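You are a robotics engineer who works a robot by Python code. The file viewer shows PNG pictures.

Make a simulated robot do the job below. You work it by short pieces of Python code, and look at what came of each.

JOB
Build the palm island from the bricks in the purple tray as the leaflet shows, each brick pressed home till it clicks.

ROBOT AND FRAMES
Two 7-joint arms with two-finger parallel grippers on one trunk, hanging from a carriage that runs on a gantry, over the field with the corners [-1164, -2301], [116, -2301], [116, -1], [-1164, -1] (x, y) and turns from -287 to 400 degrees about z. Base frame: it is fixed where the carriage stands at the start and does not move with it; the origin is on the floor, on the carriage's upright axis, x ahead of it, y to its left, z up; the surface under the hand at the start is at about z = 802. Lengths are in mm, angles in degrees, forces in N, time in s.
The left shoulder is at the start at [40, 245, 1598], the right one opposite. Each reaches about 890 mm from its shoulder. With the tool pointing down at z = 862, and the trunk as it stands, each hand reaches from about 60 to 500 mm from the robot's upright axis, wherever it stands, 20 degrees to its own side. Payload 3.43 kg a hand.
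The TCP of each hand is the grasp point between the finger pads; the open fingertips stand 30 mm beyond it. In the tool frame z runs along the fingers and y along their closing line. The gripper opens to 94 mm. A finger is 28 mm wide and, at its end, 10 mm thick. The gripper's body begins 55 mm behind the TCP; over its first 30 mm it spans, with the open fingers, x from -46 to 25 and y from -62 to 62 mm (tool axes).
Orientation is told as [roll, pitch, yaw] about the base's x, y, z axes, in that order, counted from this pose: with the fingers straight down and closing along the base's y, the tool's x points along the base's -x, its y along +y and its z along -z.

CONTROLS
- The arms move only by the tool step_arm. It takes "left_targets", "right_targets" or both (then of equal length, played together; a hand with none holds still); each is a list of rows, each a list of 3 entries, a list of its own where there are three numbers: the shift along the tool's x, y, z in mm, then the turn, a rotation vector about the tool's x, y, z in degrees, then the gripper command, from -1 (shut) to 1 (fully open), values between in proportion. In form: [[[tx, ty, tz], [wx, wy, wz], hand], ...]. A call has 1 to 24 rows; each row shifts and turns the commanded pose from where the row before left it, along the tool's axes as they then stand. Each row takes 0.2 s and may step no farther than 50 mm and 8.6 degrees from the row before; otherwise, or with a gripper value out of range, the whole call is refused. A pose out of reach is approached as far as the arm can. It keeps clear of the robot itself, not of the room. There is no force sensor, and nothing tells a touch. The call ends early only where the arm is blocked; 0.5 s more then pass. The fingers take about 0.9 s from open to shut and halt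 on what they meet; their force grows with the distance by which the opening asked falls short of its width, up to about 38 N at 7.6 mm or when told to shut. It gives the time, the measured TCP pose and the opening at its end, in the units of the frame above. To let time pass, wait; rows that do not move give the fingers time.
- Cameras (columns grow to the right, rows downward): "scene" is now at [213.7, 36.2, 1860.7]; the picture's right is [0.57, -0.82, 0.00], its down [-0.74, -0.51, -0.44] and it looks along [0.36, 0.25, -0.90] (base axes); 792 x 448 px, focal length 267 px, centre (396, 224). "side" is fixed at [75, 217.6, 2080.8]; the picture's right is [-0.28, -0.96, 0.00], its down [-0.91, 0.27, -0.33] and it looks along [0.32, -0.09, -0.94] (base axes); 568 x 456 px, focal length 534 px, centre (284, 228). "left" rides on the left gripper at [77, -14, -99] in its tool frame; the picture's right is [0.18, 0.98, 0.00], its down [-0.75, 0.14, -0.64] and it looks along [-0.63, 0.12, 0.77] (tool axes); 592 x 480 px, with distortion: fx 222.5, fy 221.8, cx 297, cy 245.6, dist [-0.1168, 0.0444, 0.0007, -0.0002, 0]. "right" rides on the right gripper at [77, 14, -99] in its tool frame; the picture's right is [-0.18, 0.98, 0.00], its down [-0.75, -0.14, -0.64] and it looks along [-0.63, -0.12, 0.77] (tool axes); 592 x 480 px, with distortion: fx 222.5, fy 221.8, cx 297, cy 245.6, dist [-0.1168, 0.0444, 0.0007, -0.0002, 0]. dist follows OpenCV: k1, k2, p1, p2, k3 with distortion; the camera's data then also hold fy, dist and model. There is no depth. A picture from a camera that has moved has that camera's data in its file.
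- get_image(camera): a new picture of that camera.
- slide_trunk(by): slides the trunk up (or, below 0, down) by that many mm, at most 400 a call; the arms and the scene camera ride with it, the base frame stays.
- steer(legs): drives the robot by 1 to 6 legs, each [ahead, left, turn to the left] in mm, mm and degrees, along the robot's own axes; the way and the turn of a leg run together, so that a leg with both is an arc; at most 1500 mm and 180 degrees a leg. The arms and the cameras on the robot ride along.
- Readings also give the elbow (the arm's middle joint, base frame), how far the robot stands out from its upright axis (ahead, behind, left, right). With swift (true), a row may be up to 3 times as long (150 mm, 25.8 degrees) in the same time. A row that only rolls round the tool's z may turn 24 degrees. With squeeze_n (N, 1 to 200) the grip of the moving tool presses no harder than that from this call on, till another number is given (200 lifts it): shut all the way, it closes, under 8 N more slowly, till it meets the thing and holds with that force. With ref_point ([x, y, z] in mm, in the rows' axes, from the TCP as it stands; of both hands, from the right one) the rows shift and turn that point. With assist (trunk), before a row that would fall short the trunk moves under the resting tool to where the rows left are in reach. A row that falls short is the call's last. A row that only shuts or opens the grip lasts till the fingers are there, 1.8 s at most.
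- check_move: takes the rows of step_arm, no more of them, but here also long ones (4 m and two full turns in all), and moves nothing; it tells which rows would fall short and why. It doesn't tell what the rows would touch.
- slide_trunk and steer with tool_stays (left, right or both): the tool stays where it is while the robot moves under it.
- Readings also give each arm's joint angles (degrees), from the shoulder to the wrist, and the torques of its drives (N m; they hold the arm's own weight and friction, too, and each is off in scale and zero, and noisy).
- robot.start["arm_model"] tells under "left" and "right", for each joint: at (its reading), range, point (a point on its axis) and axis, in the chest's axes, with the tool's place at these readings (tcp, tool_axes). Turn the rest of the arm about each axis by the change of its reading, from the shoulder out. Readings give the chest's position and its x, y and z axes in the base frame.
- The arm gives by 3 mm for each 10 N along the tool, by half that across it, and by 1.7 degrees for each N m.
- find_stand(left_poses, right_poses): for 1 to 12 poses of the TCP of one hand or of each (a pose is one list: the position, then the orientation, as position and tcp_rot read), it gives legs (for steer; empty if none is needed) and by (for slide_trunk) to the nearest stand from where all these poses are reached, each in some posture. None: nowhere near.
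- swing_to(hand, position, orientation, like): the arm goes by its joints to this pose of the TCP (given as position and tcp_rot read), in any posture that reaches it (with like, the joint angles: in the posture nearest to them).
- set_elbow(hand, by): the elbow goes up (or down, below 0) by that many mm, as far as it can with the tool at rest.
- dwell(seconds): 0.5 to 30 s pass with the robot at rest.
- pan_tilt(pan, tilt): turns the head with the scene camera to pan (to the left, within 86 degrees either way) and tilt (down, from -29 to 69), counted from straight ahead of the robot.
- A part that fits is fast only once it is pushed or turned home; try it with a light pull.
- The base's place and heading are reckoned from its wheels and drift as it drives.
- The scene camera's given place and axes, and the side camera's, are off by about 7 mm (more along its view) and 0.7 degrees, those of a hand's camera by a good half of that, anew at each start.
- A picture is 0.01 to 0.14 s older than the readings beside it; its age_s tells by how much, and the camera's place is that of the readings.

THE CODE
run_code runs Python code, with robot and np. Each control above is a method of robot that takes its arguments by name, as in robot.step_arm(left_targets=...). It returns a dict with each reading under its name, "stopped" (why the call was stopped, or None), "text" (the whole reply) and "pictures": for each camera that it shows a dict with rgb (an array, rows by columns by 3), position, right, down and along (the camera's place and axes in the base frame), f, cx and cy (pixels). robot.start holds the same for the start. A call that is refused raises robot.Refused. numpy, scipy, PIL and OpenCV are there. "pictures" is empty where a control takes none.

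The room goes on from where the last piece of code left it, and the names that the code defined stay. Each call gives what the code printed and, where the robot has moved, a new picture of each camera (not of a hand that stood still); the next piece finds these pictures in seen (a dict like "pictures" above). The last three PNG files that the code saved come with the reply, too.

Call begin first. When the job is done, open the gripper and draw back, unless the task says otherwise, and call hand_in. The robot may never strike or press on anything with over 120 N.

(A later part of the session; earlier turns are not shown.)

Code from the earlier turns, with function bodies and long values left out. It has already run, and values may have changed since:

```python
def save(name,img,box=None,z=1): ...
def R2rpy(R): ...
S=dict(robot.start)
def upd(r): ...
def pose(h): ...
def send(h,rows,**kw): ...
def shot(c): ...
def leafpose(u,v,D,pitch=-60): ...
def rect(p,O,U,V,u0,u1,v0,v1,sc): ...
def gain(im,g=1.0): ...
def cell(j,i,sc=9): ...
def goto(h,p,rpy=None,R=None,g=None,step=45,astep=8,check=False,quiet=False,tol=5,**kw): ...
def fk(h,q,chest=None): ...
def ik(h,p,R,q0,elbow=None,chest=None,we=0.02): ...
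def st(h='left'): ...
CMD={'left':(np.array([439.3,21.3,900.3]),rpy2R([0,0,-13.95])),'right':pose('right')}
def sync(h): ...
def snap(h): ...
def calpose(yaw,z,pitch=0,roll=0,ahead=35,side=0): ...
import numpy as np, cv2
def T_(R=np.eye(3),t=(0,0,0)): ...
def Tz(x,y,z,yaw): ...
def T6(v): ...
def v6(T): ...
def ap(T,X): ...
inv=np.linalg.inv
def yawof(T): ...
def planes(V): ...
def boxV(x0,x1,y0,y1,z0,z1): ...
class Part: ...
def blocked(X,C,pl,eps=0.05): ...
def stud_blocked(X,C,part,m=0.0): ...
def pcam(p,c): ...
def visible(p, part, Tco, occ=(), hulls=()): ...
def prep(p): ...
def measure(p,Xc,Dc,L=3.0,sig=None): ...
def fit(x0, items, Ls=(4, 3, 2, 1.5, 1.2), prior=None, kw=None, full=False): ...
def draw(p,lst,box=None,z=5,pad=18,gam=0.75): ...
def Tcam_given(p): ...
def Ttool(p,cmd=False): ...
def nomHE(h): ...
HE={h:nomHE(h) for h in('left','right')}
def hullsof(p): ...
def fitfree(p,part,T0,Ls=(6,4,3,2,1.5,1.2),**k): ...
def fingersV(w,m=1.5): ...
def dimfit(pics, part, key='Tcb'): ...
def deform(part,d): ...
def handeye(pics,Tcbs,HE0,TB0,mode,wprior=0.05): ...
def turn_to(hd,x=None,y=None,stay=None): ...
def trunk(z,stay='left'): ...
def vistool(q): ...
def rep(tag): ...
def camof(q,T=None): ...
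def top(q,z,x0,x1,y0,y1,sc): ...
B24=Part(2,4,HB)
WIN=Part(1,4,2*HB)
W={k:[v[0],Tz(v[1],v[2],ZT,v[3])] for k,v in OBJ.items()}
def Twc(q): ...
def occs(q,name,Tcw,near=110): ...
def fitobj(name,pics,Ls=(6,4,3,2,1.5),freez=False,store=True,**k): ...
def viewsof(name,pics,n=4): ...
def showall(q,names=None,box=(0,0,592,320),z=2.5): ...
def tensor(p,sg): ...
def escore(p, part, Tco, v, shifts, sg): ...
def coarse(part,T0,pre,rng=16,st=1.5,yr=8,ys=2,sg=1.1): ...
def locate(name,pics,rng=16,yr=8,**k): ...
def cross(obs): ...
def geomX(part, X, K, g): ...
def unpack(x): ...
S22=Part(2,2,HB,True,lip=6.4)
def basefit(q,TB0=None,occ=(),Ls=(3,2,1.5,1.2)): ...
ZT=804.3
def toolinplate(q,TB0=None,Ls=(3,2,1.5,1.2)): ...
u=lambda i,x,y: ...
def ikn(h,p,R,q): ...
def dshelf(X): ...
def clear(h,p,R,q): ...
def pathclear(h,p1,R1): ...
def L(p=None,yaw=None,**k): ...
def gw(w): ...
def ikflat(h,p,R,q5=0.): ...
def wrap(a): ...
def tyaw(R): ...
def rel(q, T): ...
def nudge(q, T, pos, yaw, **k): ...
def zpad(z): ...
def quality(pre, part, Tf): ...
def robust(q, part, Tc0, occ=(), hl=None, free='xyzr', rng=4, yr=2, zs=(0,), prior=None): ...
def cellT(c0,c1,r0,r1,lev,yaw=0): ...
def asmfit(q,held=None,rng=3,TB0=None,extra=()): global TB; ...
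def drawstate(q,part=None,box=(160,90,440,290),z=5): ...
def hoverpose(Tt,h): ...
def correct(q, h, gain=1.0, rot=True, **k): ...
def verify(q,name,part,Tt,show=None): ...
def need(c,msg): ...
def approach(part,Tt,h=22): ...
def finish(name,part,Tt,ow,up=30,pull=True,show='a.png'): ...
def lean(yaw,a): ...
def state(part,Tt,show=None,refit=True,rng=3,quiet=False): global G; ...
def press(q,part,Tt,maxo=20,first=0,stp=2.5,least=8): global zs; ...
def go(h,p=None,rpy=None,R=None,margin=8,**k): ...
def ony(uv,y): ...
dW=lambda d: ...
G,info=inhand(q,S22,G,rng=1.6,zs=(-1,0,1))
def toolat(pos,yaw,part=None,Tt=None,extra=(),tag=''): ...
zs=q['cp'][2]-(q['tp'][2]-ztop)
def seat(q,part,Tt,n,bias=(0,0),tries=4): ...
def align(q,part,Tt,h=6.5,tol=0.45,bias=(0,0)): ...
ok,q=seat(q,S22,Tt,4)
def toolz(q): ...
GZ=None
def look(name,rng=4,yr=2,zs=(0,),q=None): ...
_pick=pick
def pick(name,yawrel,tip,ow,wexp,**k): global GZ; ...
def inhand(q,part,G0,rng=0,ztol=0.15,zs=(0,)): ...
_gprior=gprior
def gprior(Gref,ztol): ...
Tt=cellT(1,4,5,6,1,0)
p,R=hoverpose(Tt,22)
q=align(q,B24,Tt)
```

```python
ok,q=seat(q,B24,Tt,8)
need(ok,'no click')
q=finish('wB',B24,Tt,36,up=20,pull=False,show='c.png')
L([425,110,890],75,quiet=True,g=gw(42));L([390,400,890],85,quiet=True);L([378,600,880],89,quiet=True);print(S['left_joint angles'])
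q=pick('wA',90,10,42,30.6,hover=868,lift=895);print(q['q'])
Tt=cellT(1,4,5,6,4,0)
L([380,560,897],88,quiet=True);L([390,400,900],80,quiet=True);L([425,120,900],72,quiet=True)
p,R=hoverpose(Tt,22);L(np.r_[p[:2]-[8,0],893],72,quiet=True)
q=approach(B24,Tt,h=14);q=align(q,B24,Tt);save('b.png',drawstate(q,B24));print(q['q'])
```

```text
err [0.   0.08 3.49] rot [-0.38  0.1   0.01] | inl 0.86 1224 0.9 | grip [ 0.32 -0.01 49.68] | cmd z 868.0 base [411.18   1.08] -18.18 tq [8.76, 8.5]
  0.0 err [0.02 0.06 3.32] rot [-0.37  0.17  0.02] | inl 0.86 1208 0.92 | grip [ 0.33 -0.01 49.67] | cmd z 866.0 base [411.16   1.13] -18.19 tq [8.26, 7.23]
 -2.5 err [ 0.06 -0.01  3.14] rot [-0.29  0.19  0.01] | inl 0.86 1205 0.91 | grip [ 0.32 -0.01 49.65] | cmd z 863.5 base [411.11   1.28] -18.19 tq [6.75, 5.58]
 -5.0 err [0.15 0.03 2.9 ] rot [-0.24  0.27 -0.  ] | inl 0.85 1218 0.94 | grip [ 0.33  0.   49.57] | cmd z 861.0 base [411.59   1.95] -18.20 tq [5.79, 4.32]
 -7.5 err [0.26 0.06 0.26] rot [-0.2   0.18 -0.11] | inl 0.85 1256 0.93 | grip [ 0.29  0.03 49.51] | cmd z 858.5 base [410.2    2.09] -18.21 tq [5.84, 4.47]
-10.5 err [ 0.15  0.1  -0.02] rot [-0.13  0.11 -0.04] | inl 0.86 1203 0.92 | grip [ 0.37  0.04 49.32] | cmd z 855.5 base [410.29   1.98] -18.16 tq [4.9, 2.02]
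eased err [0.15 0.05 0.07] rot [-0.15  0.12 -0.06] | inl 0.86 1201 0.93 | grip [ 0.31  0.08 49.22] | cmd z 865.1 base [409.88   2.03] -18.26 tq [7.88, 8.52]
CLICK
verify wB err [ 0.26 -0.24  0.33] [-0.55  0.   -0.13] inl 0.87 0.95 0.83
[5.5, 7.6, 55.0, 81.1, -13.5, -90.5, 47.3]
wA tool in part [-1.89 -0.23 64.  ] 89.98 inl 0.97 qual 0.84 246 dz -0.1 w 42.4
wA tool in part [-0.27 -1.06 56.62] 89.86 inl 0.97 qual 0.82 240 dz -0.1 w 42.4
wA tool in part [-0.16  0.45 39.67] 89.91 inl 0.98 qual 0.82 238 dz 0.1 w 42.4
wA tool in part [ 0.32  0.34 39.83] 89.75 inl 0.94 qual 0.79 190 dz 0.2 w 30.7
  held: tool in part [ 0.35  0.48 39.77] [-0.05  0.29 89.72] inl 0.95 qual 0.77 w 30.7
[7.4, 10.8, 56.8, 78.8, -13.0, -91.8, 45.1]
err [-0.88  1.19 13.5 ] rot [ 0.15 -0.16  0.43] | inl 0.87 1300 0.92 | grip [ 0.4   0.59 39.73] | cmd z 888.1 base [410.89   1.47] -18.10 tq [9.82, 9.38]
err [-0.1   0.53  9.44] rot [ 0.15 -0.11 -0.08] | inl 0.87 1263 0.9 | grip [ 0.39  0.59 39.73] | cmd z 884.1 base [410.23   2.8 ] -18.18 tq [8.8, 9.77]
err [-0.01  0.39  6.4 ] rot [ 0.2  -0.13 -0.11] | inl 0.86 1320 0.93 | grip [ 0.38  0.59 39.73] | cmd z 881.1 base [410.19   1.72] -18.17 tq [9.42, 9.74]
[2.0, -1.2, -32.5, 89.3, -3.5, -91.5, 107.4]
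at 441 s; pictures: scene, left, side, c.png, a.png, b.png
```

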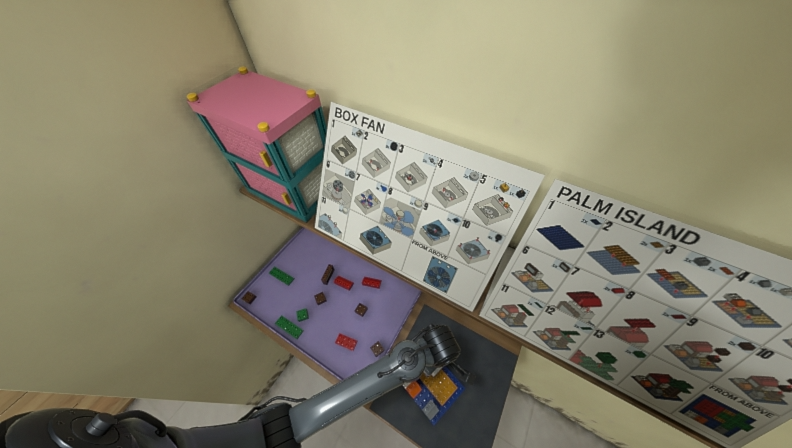

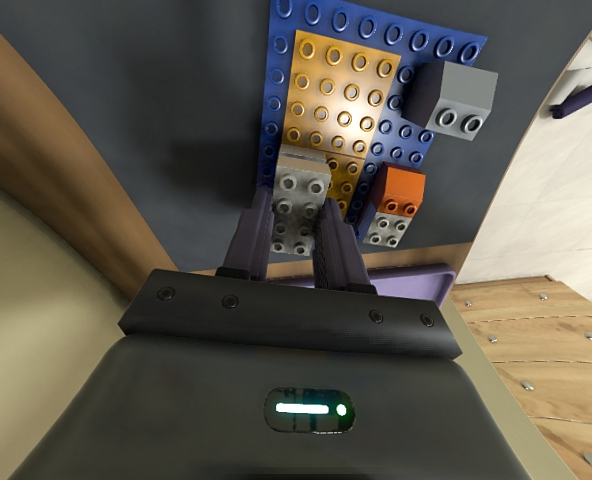

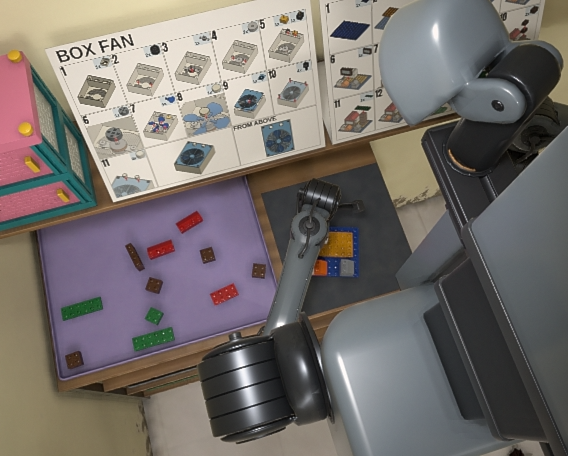

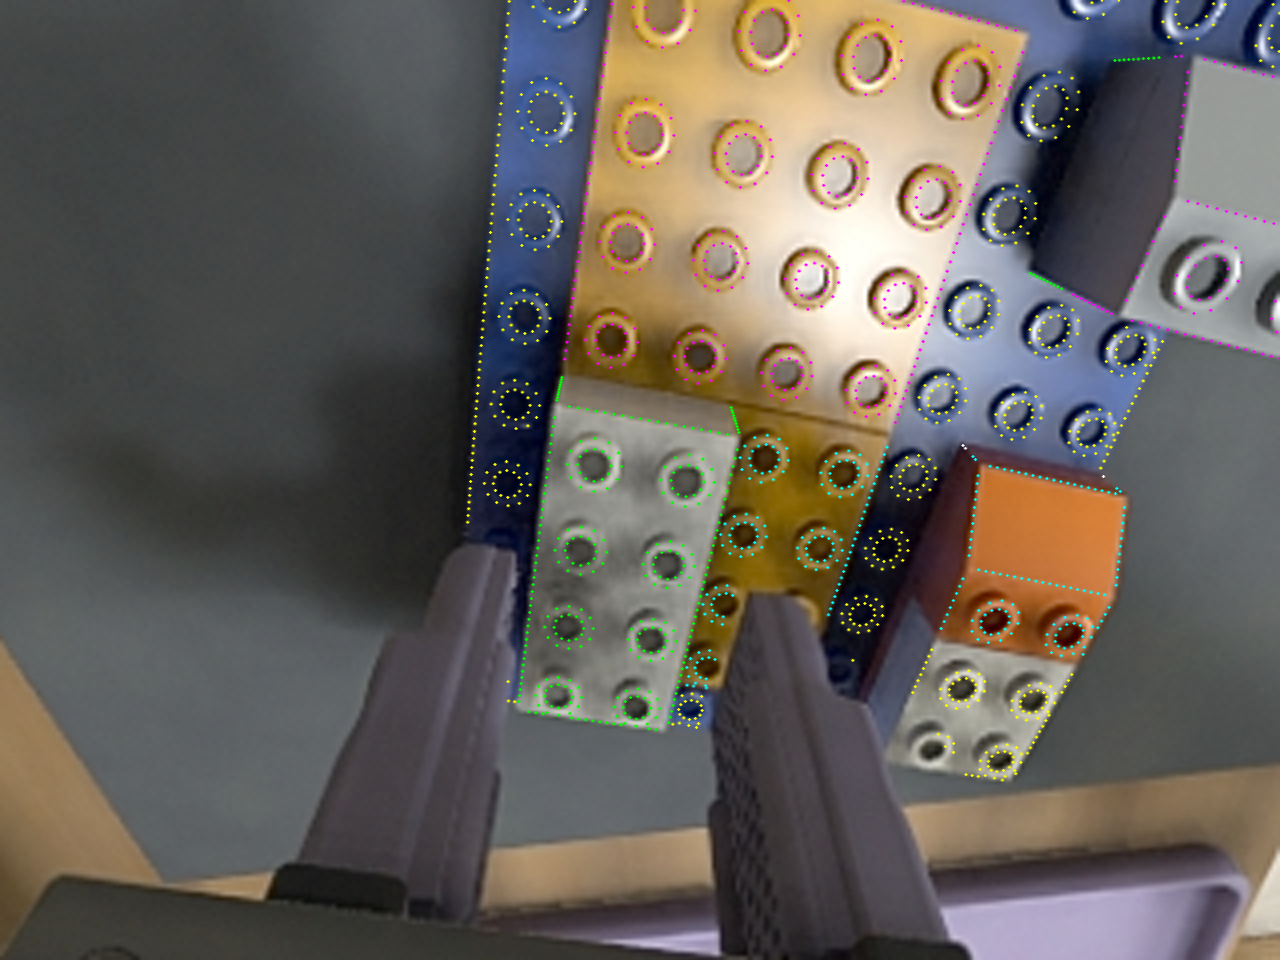

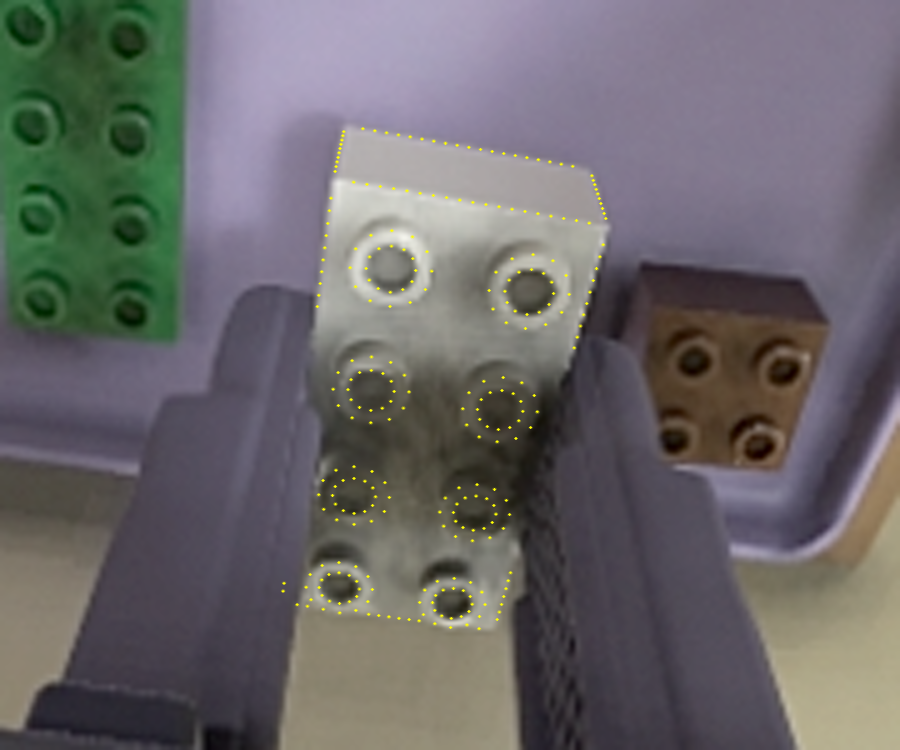

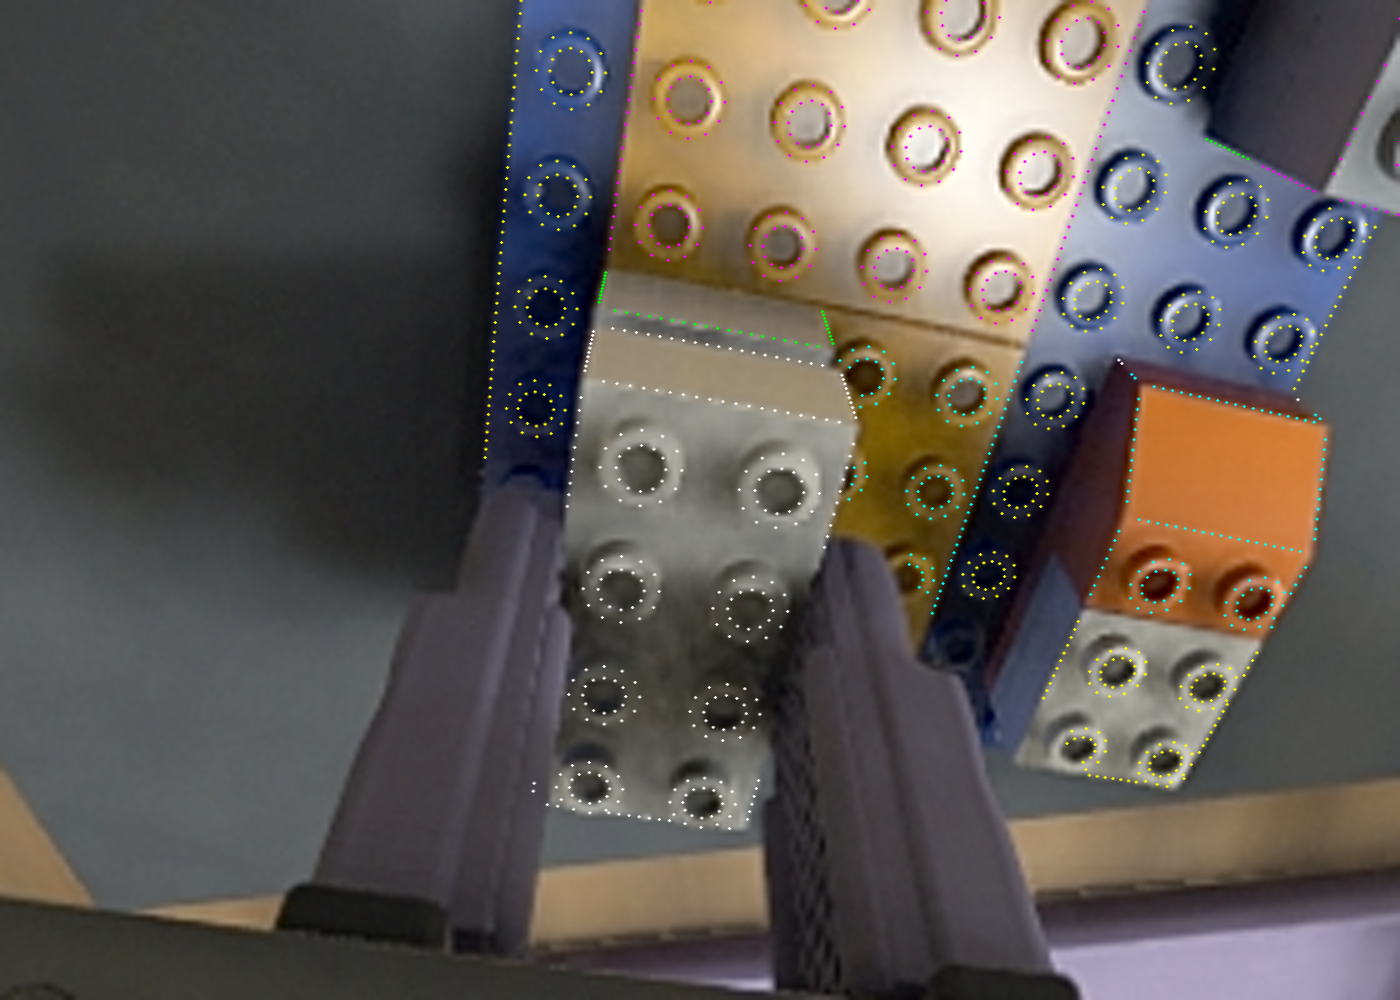

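```python
ok,q=seat(q,B24,Tt,8)
need(ok,'no click')
q=finish('wA',B24,Tt,40,up=18,pull=False,show='c.png')
L([425,110,896],75,quiet=True,g=gw(80));L([420,400,890],90,quiet=True);L([430,520,876],103.3,quiet=True)
L([509,512,876],103.3,hold=2,quiet=True);q,T=look('win',rng=6,yr=3);print(q['q'])
save('a.png',showall(q,['win'],box=(170,20,430,220),z=5))
```

```text
err [0.24 0.41 3.01] rot [ 0.19 -0.05 -0.02] | inl 0.86 1251 0.91 | grip [ 0.39  0.59 39.73] | cmd z 876.7 base [409.44   2.72] -18.16 tq [8.54, 8.25]
  0.0 err [0.23 0.45 2.85] rot [ 0.16  0.01 -0.02] | inl 0.86 1257 0.91 | grip [ 0.4   0.6  39.73] | cmd z 874.7 base [409.33   2.4 ] -18.18 tq [8.2, 7.16]
 -2.5 err [0.27 0.45 2.65] rot [ 0.18  0.05 -0.07] | inl 0.86 1237 0.91 | grip [ 0.39  0.6  39.73] | cmd z 872.2 base [409.45   2.3 ] -18.18 tq [7.31, 5.69]
 -5.0 err [0.28 0.39 2.32] rot [ 0.11  0.12 -0.08] | inl 0.87 1232 0.91 | grip [ 0.39  0.59 39.73] | cmd z 869.7 base [410.54   1.14] -18.18 tq [6.43, 3.98]
 -7.5 err [ 0.27  0.23 -0.26] rot [ 0.01  0.15 -0.06] | inl 0.86 1225 0.9 | grip [ 0.39  0.6  39.71] | cmd z 867.2 base [411.08   1.27] -18.18 tq [6.5, 3.67]
-10.5 err [ 0.25  0.27 -0.35] rot [ 0.05  0.17 -0.05] | inl 0.85 1252 0.9 | grip [ 0.4   0.62 39.7 ] | cmd z 864.2 base [411.19   1.27] -18.18 tq [5.22, 1.72]
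eased err [ 0.17  0.27 -0.37] rot [ 0.03 -0.03 -0.  ] | inl 0.86 1215 0.91 | grip [ 0.36  0.62 39.7 ] | cmd z 873.8 base [411.18   1.25] -18.20 tq [8.68, 8.41]
CLICK
verify wA err [ 0.36 -0.39  0.55] [-0.57 -0.05 -0.09] inl 0.87 0.93 0.81
win tool in part [54.27  1.2  72.81] -0.18 inl 0.9 qual 0.73 188 dz 0.0 w 80.4
[12.6, 8.7, 32.9, 72.8, -2.6, -88.2, 72.2]
at 454 s; pictures: scene, left, side, c.png, a.png
```

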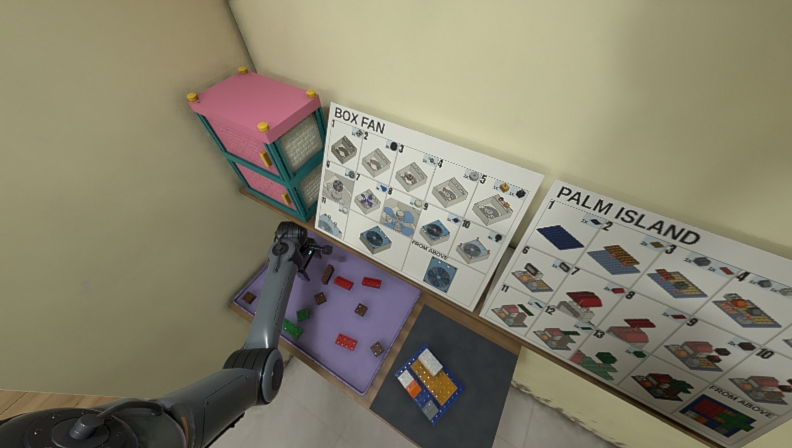

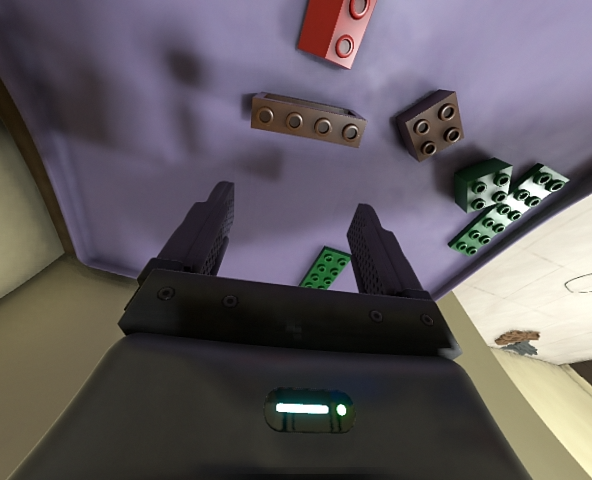

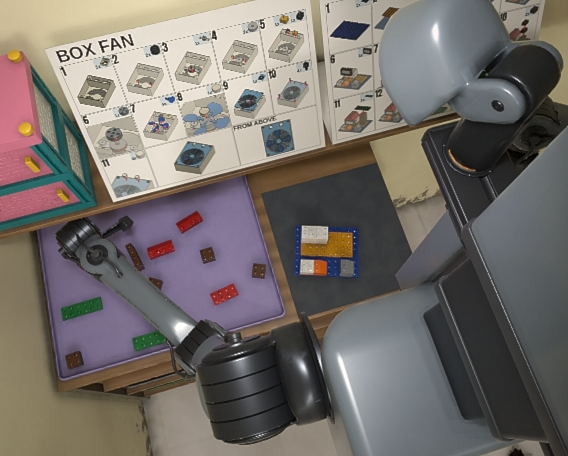

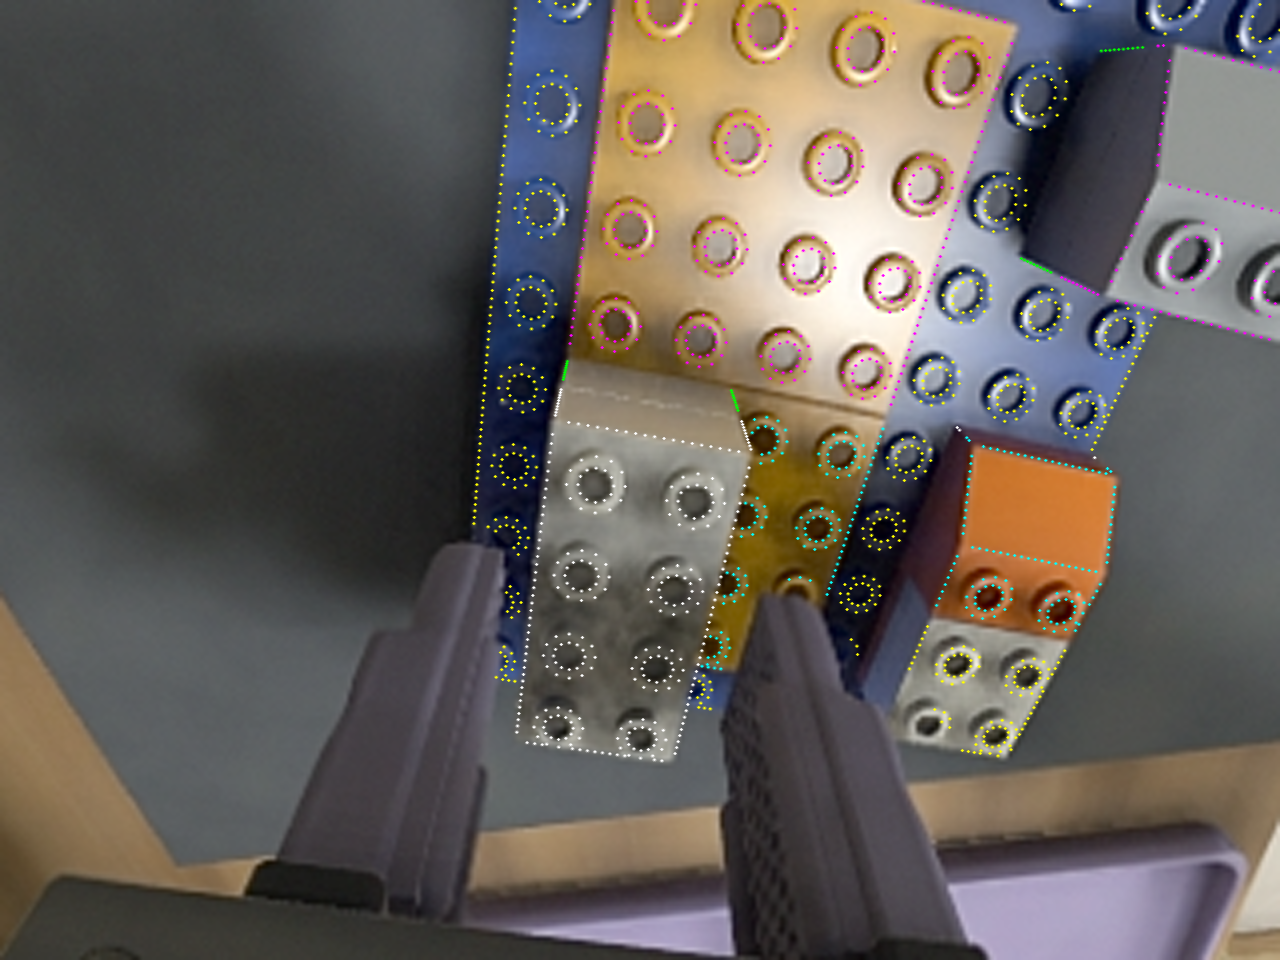

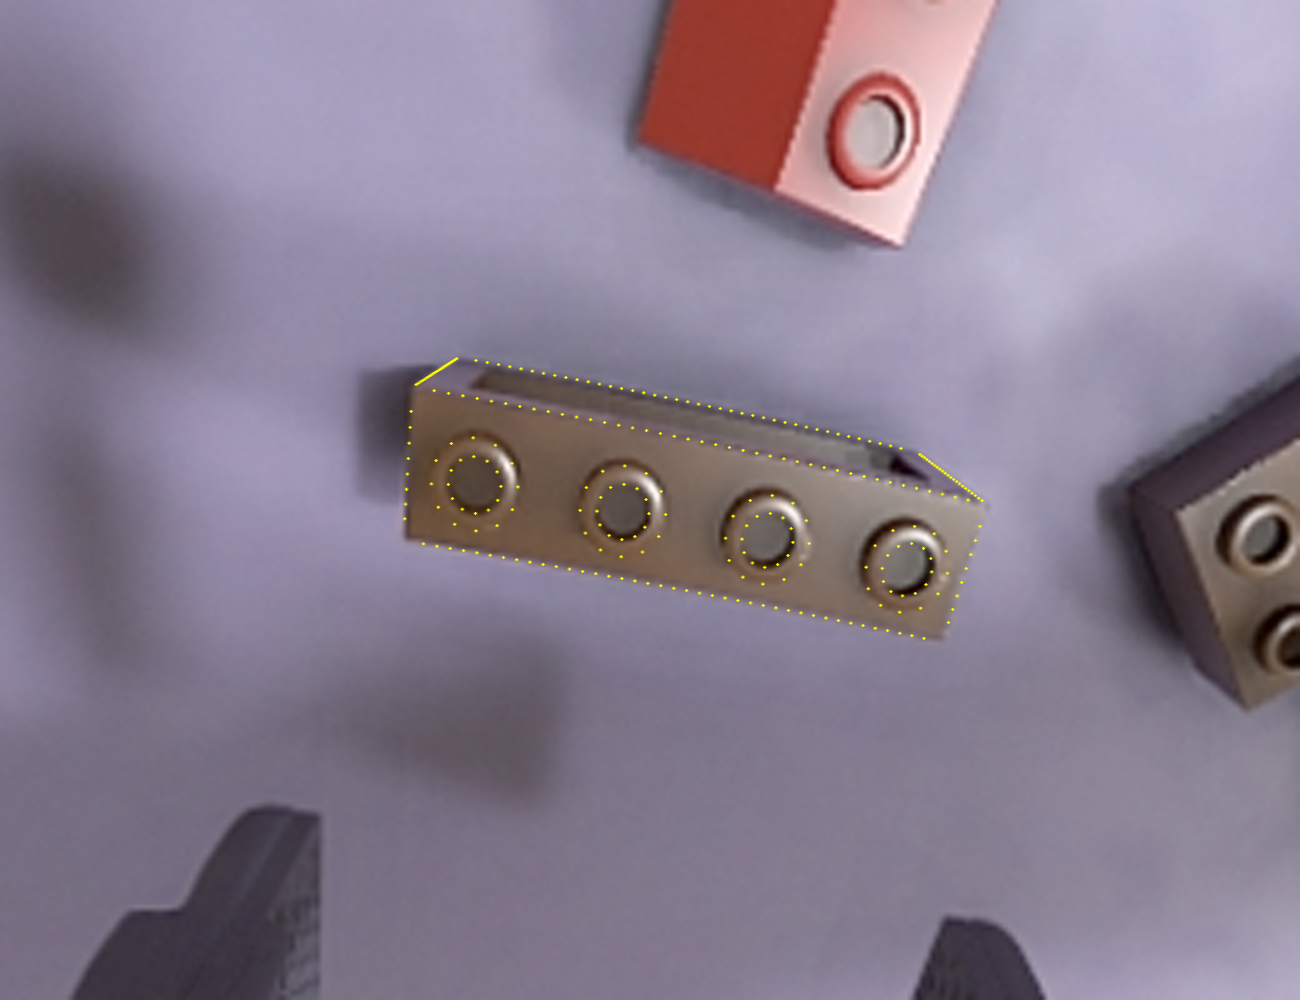

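```python
nudge(q,T,[0,0,zpad(41.5)],0,step=20,quiet=True)
q=pick('win',0,24,78,62.6,hover=875,lift=876);print(q['q'])
L([508,525,876],100,quiet=True,step=25);L([430,530,878],90,quiet=True,step=35);L([420,500,925],70,quiet=True,step=35)
trunk(1490)
Tt=cellT(1,4,3,3,1,0)
L([410,250,925],20,quiet=True);L([410,130,925],-18,quiet=True)
q=approach(WIN,Tt,h=25);q=align(q,WIN,Tt);save('b.png',drawstate(q,WIN));print(q['q'])
```

```text
win tool in part [ 0.68 -0.29 70.94] 0.05 inl 0.94 qual 0.63 151 dz -0.2 w 78.6
win tool in part [ 0.65 -0.28 54.42] 0.01 inl 0.94 qual 0.64 139 dz -0.2 w 78.6
win tool in part [-0.23 -0.38 54.25] -0.1 inl 0.95 qual 0.61 106 dz -0.1 w 62.7
  held: tool in part [-0.25 -0.42 54.29] [ 0.07  0.24 -0.13] inl 0.96 qual 0.69 w 62.7
[11.3, 5.6, 27.1, 76.4, 0.8, -89.0, 75.0]
trunk [69.9, -1.5, 1487.6] [421.1, 500.8, 923.7] [1.3, 1.6, 42.6, 87.2, -18.4, -89.1, 45.5]
err [ 0.91 -1.3  24.14] rot [-0.21 -0.05  0.48] | inl 0.93 1140 0.88 | grip [-0.57 -0.33 54.3 ] | cmd z 894.4 base [409.9   2.9] -18.52 tq [7.94, 9.2]
err [-0.56 -0.42 10.07] rot [-0.13  0.06  0.01] | inl 0.86 1088 0.92 | grip [-0.55 -0.34 54.31] | cmd z 879.8 base [409.98   1.64] -18.44 tq [8.15, 9.28]
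err [0.83 0.03 6.65] rot [-0.16 -0.01 -0.02] | inl 0.88 1018 0.9 | grip [-0.53 -0.32 54.31] | cmd z 876.2 base [410.51   2.1 ] -18.41 tq [8.8, 9.04]
err [ 0.15 -0.86  6.63] rot [-0.14  0.03 -0.05] | inl 0.86 1045 0.88 | grip [-0.54 -0.32 54.32] | cmd z 876.0 base [410.28   1.64] -18.41 tq [8.45, 8.89]
err [ 0.11 -0.78  6.61] rot [-0.11  0.02 -0.06] | inl 0.88 1053 0.86 | grip [-0.55 -0.33 54.32] | cmd z 875.9 base [410.29   1.65] -18.41 tq [8.74, 8.96]
err [0.01 0.58 6.58] rot [-0.12 -0.01 -0.06] | inl 0.9 958 0.9 | grip [-0.54 -0.35 54.31] | cmd z 875.8 base [410.53   2.65] -18.38 tq [8.75, 8.92]
err [0.14 0.08 6.49] rot [-0.07 -0.03 -0.04] | inl 0.89 952 0.86 | grip [-0.55 -0.32 54.32] | cmd z 875.7 base [410.47   2.75] -18.40 tq [8.29, 9.19]
[2.0, 4.5, -34.4, 82.3, -29.5, -80.1, 44.7]
at 474 s; pictures: scene, right, left, side, a.png, b.png
```

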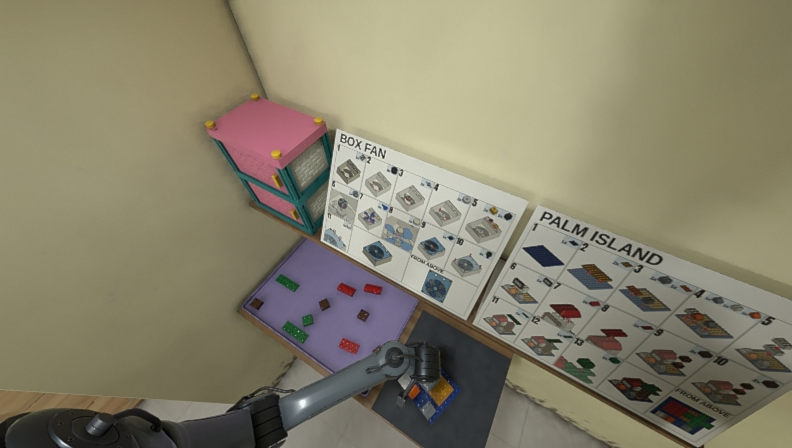

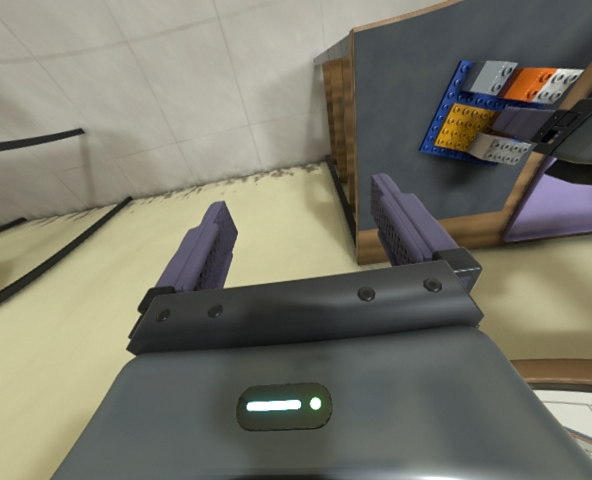

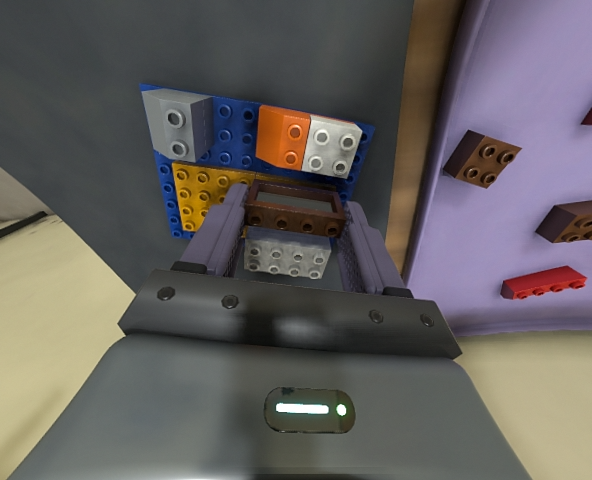

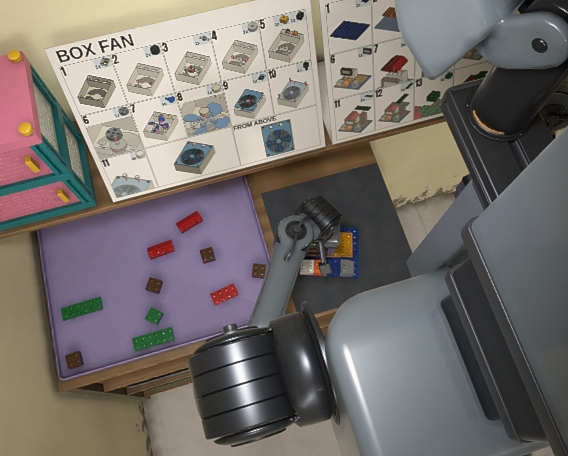

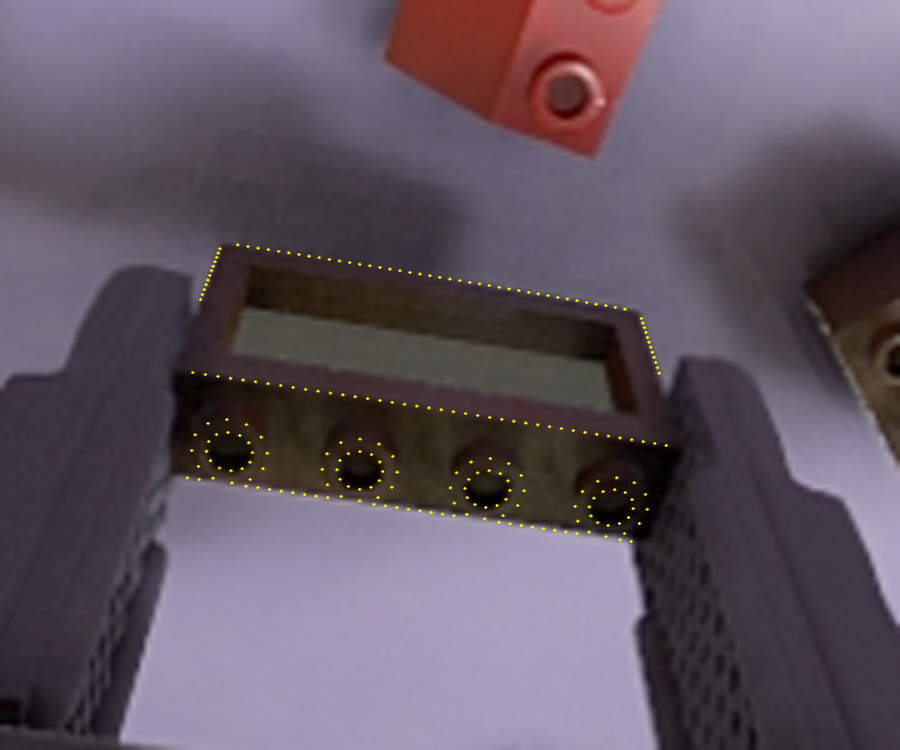

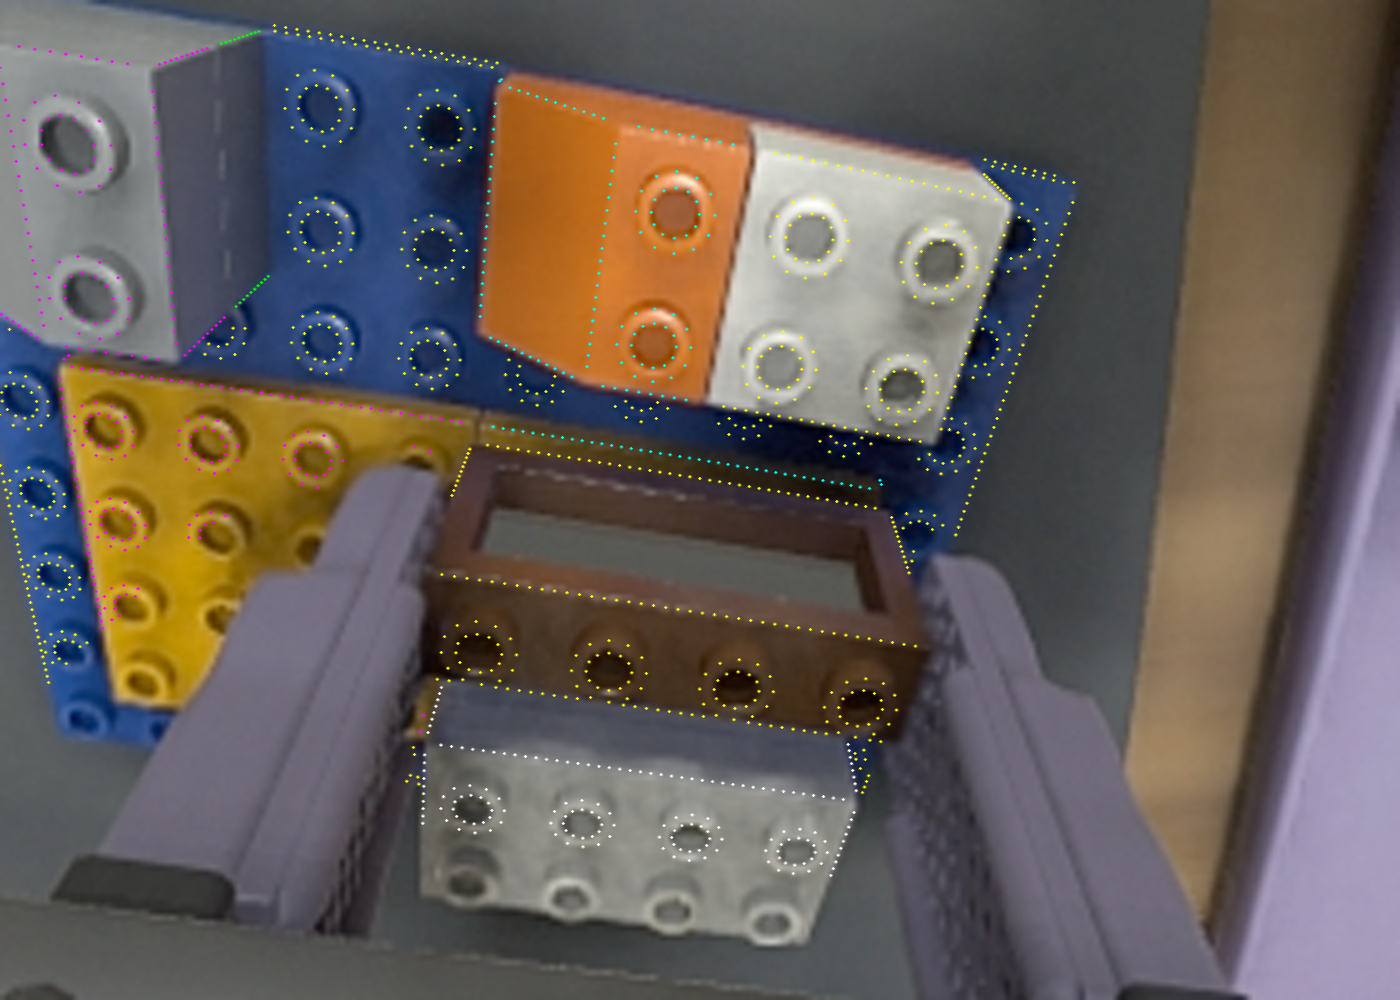

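```python
import inspect
ok,q=seat(q,WIN,Tt,4)
print(ok)
save('a.png',drawstate(q,WIN))
```

```text
err [0.53 0.14 2.87] rot [-0.08  0.01 -0.14] | inl 0.9 946 0.88 | grip [-0.59 -0.33 54.3 ] | cmd z 871.2 base [409.42   1.9 ] -18.10 tq [8.5, 7.96]
  0.0 err [0.57 0.13 2.53] rot [-0.07  0.17 -0.17] | inl 0.91 916 0.89 | grip [-0.67 -0.32 54.3 ] | cmd z 869.2 base [409.43   1.92] -18.12 tq [7.98, 7.21]
 -2.5 err [0.64 0.16 0.25] rot [-0.02 -0.04 -0.04] | inl 0.91 902 0.83 | grip [-0.53 -0.32 54.32] | cmd z 866.7 base [409.94   2.69] -18.14 tq [7.61, 6.75]
 -7.0 err [ 0.68  0.15 -0.55] rot [-0.04  0.04 -0.04] | inl 0.88 893 0.83 | grip [-0.52 -0.34 54.31] | cmd z 862.2 base [410.39   1.67] -18.24 tq [6.15, 4.08]
eased err [ 0.65  0.16 -0.55] rot [-0.02 -0.04 -0.04] | inl 0.88 902 0.84 | grip [-0.55 -0.33 54.31] | cmd z 868.2 base [410.27   1.65] -18.25 tq [9.13, 8.81]
CLICK
True
at 478 s; pictures: scene, left, side, a.png
```

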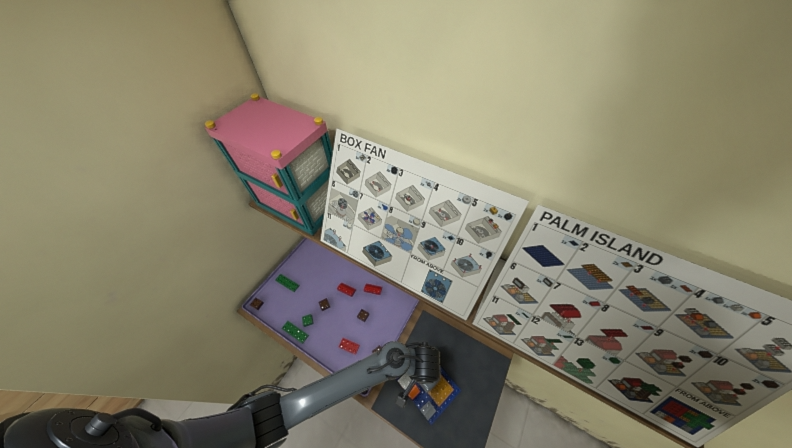

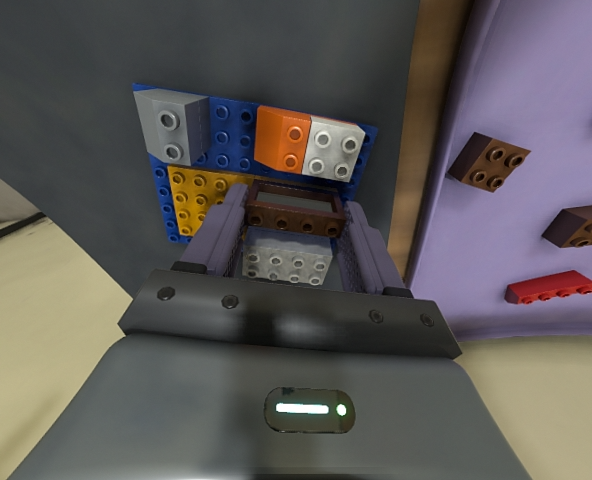

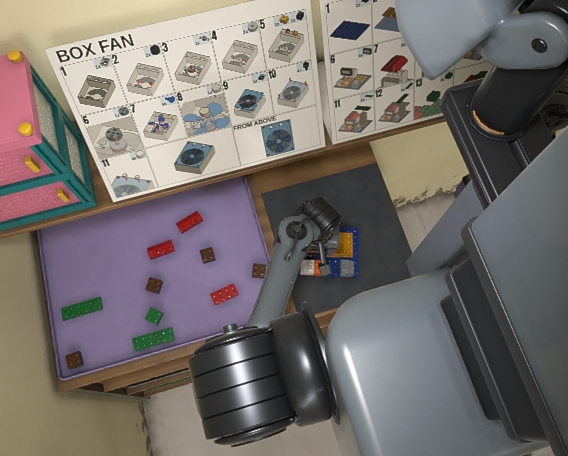

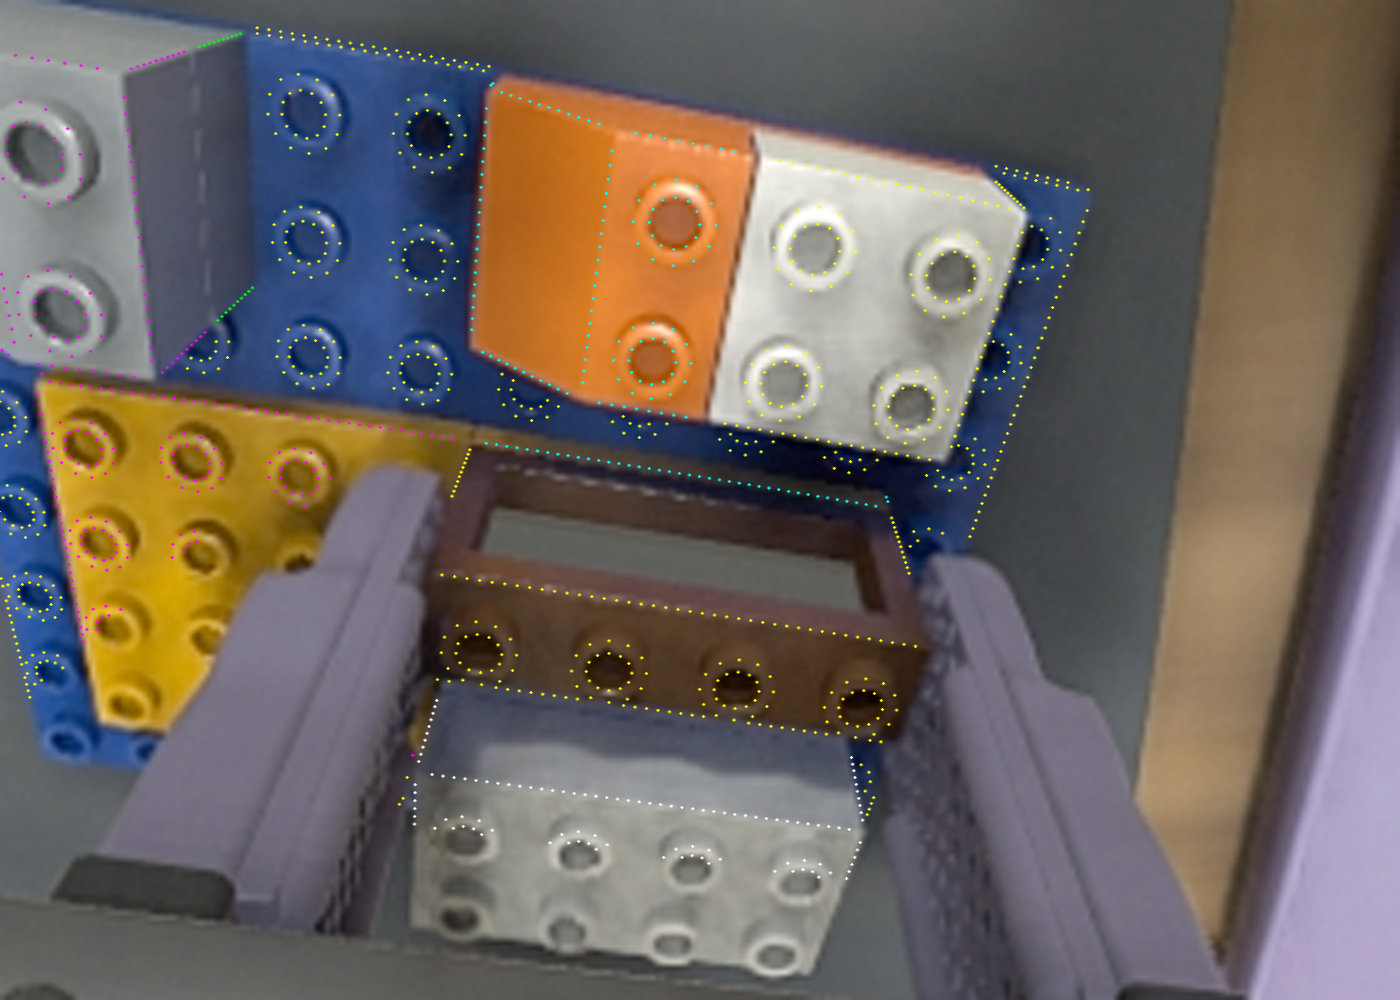

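```python
finish('win',WIN,Tt,72,up=35,pull=False)
print(CMD['left'][0])
```

```text
verify win err [ 0.28  0.12 -0.78] [ 0.04  0.01 -0.45] inl 0.9 0.88 0.74
[412.65  36.66 903.68]
at 481 s; pictures: scene, left, side, a.png
```

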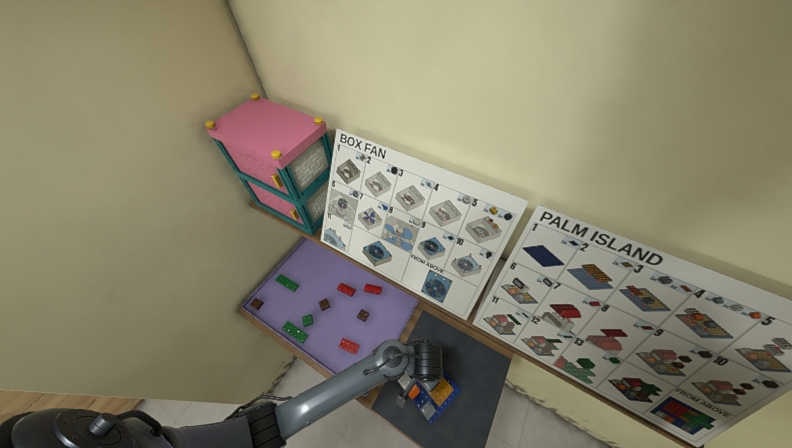

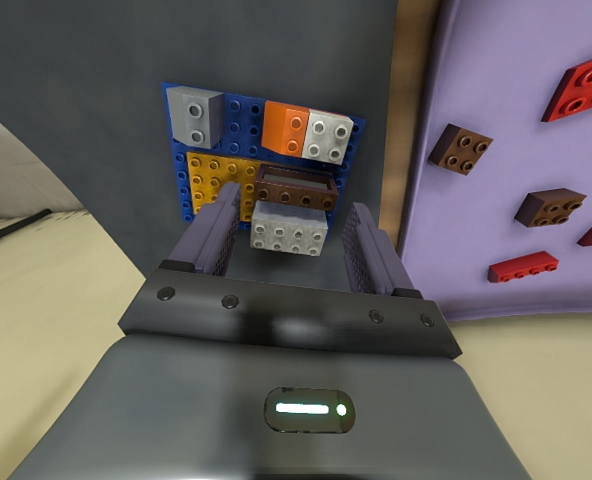

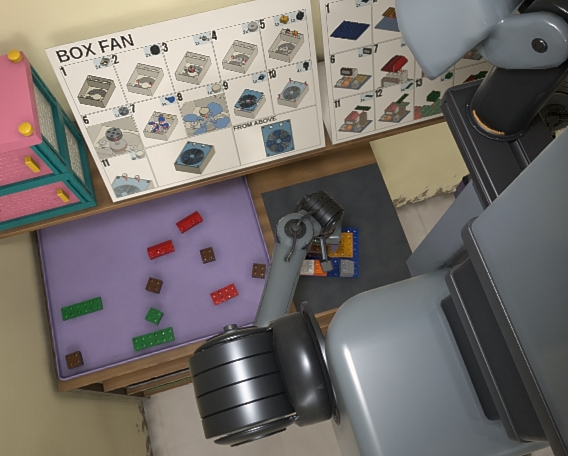

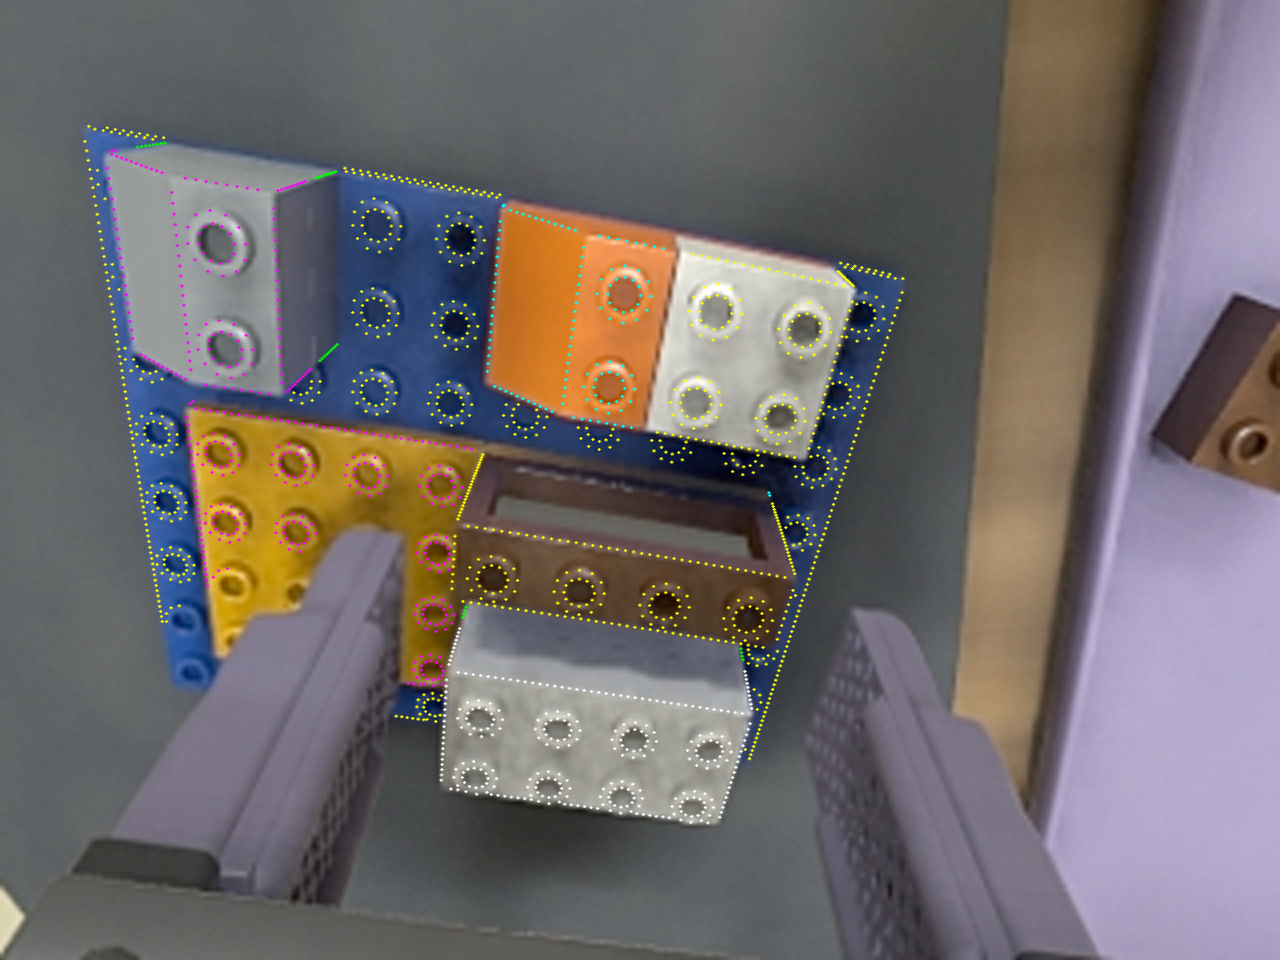

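```python
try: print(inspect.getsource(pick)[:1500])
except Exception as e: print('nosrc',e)
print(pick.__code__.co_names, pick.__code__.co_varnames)
L([412,36.7,915],None,quiet=True)
L([410,330,905],0)
trunk(1410)
L([430,390,872],5,g=gw(78))
for k,v in W.items(): print(k, type(v), np.round(v[1][:3,3],1) if isinstance(v,(list,tuple)) else np.round(v[:3,3],1))
```

```text
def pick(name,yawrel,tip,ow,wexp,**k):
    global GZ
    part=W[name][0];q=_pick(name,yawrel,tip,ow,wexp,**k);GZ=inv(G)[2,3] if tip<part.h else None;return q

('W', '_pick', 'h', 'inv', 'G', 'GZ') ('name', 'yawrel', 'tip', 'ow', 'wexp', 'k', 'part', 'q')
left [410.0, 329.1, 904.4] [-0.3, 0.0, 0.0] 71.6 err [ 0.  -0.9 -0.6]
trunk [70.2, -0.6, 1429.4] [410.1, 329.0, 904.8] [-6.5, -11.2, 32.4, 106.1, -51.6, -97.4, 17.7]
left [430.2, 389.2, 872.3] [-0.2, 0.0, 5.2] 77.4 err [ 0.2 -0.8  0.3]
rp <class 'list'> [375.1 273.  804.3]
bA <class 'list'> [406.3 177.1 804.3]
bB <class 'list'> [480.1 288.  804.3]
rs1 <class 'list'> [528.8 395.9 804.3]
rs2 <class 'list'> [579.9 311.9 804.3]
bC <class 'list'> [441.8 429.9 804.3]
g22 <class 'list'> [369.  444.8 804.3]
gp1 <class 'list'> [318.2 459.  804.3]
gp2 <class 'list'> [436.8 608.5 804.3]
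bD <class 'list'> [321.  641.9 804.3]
at 486 s; pictures: scene, right, left, side
```

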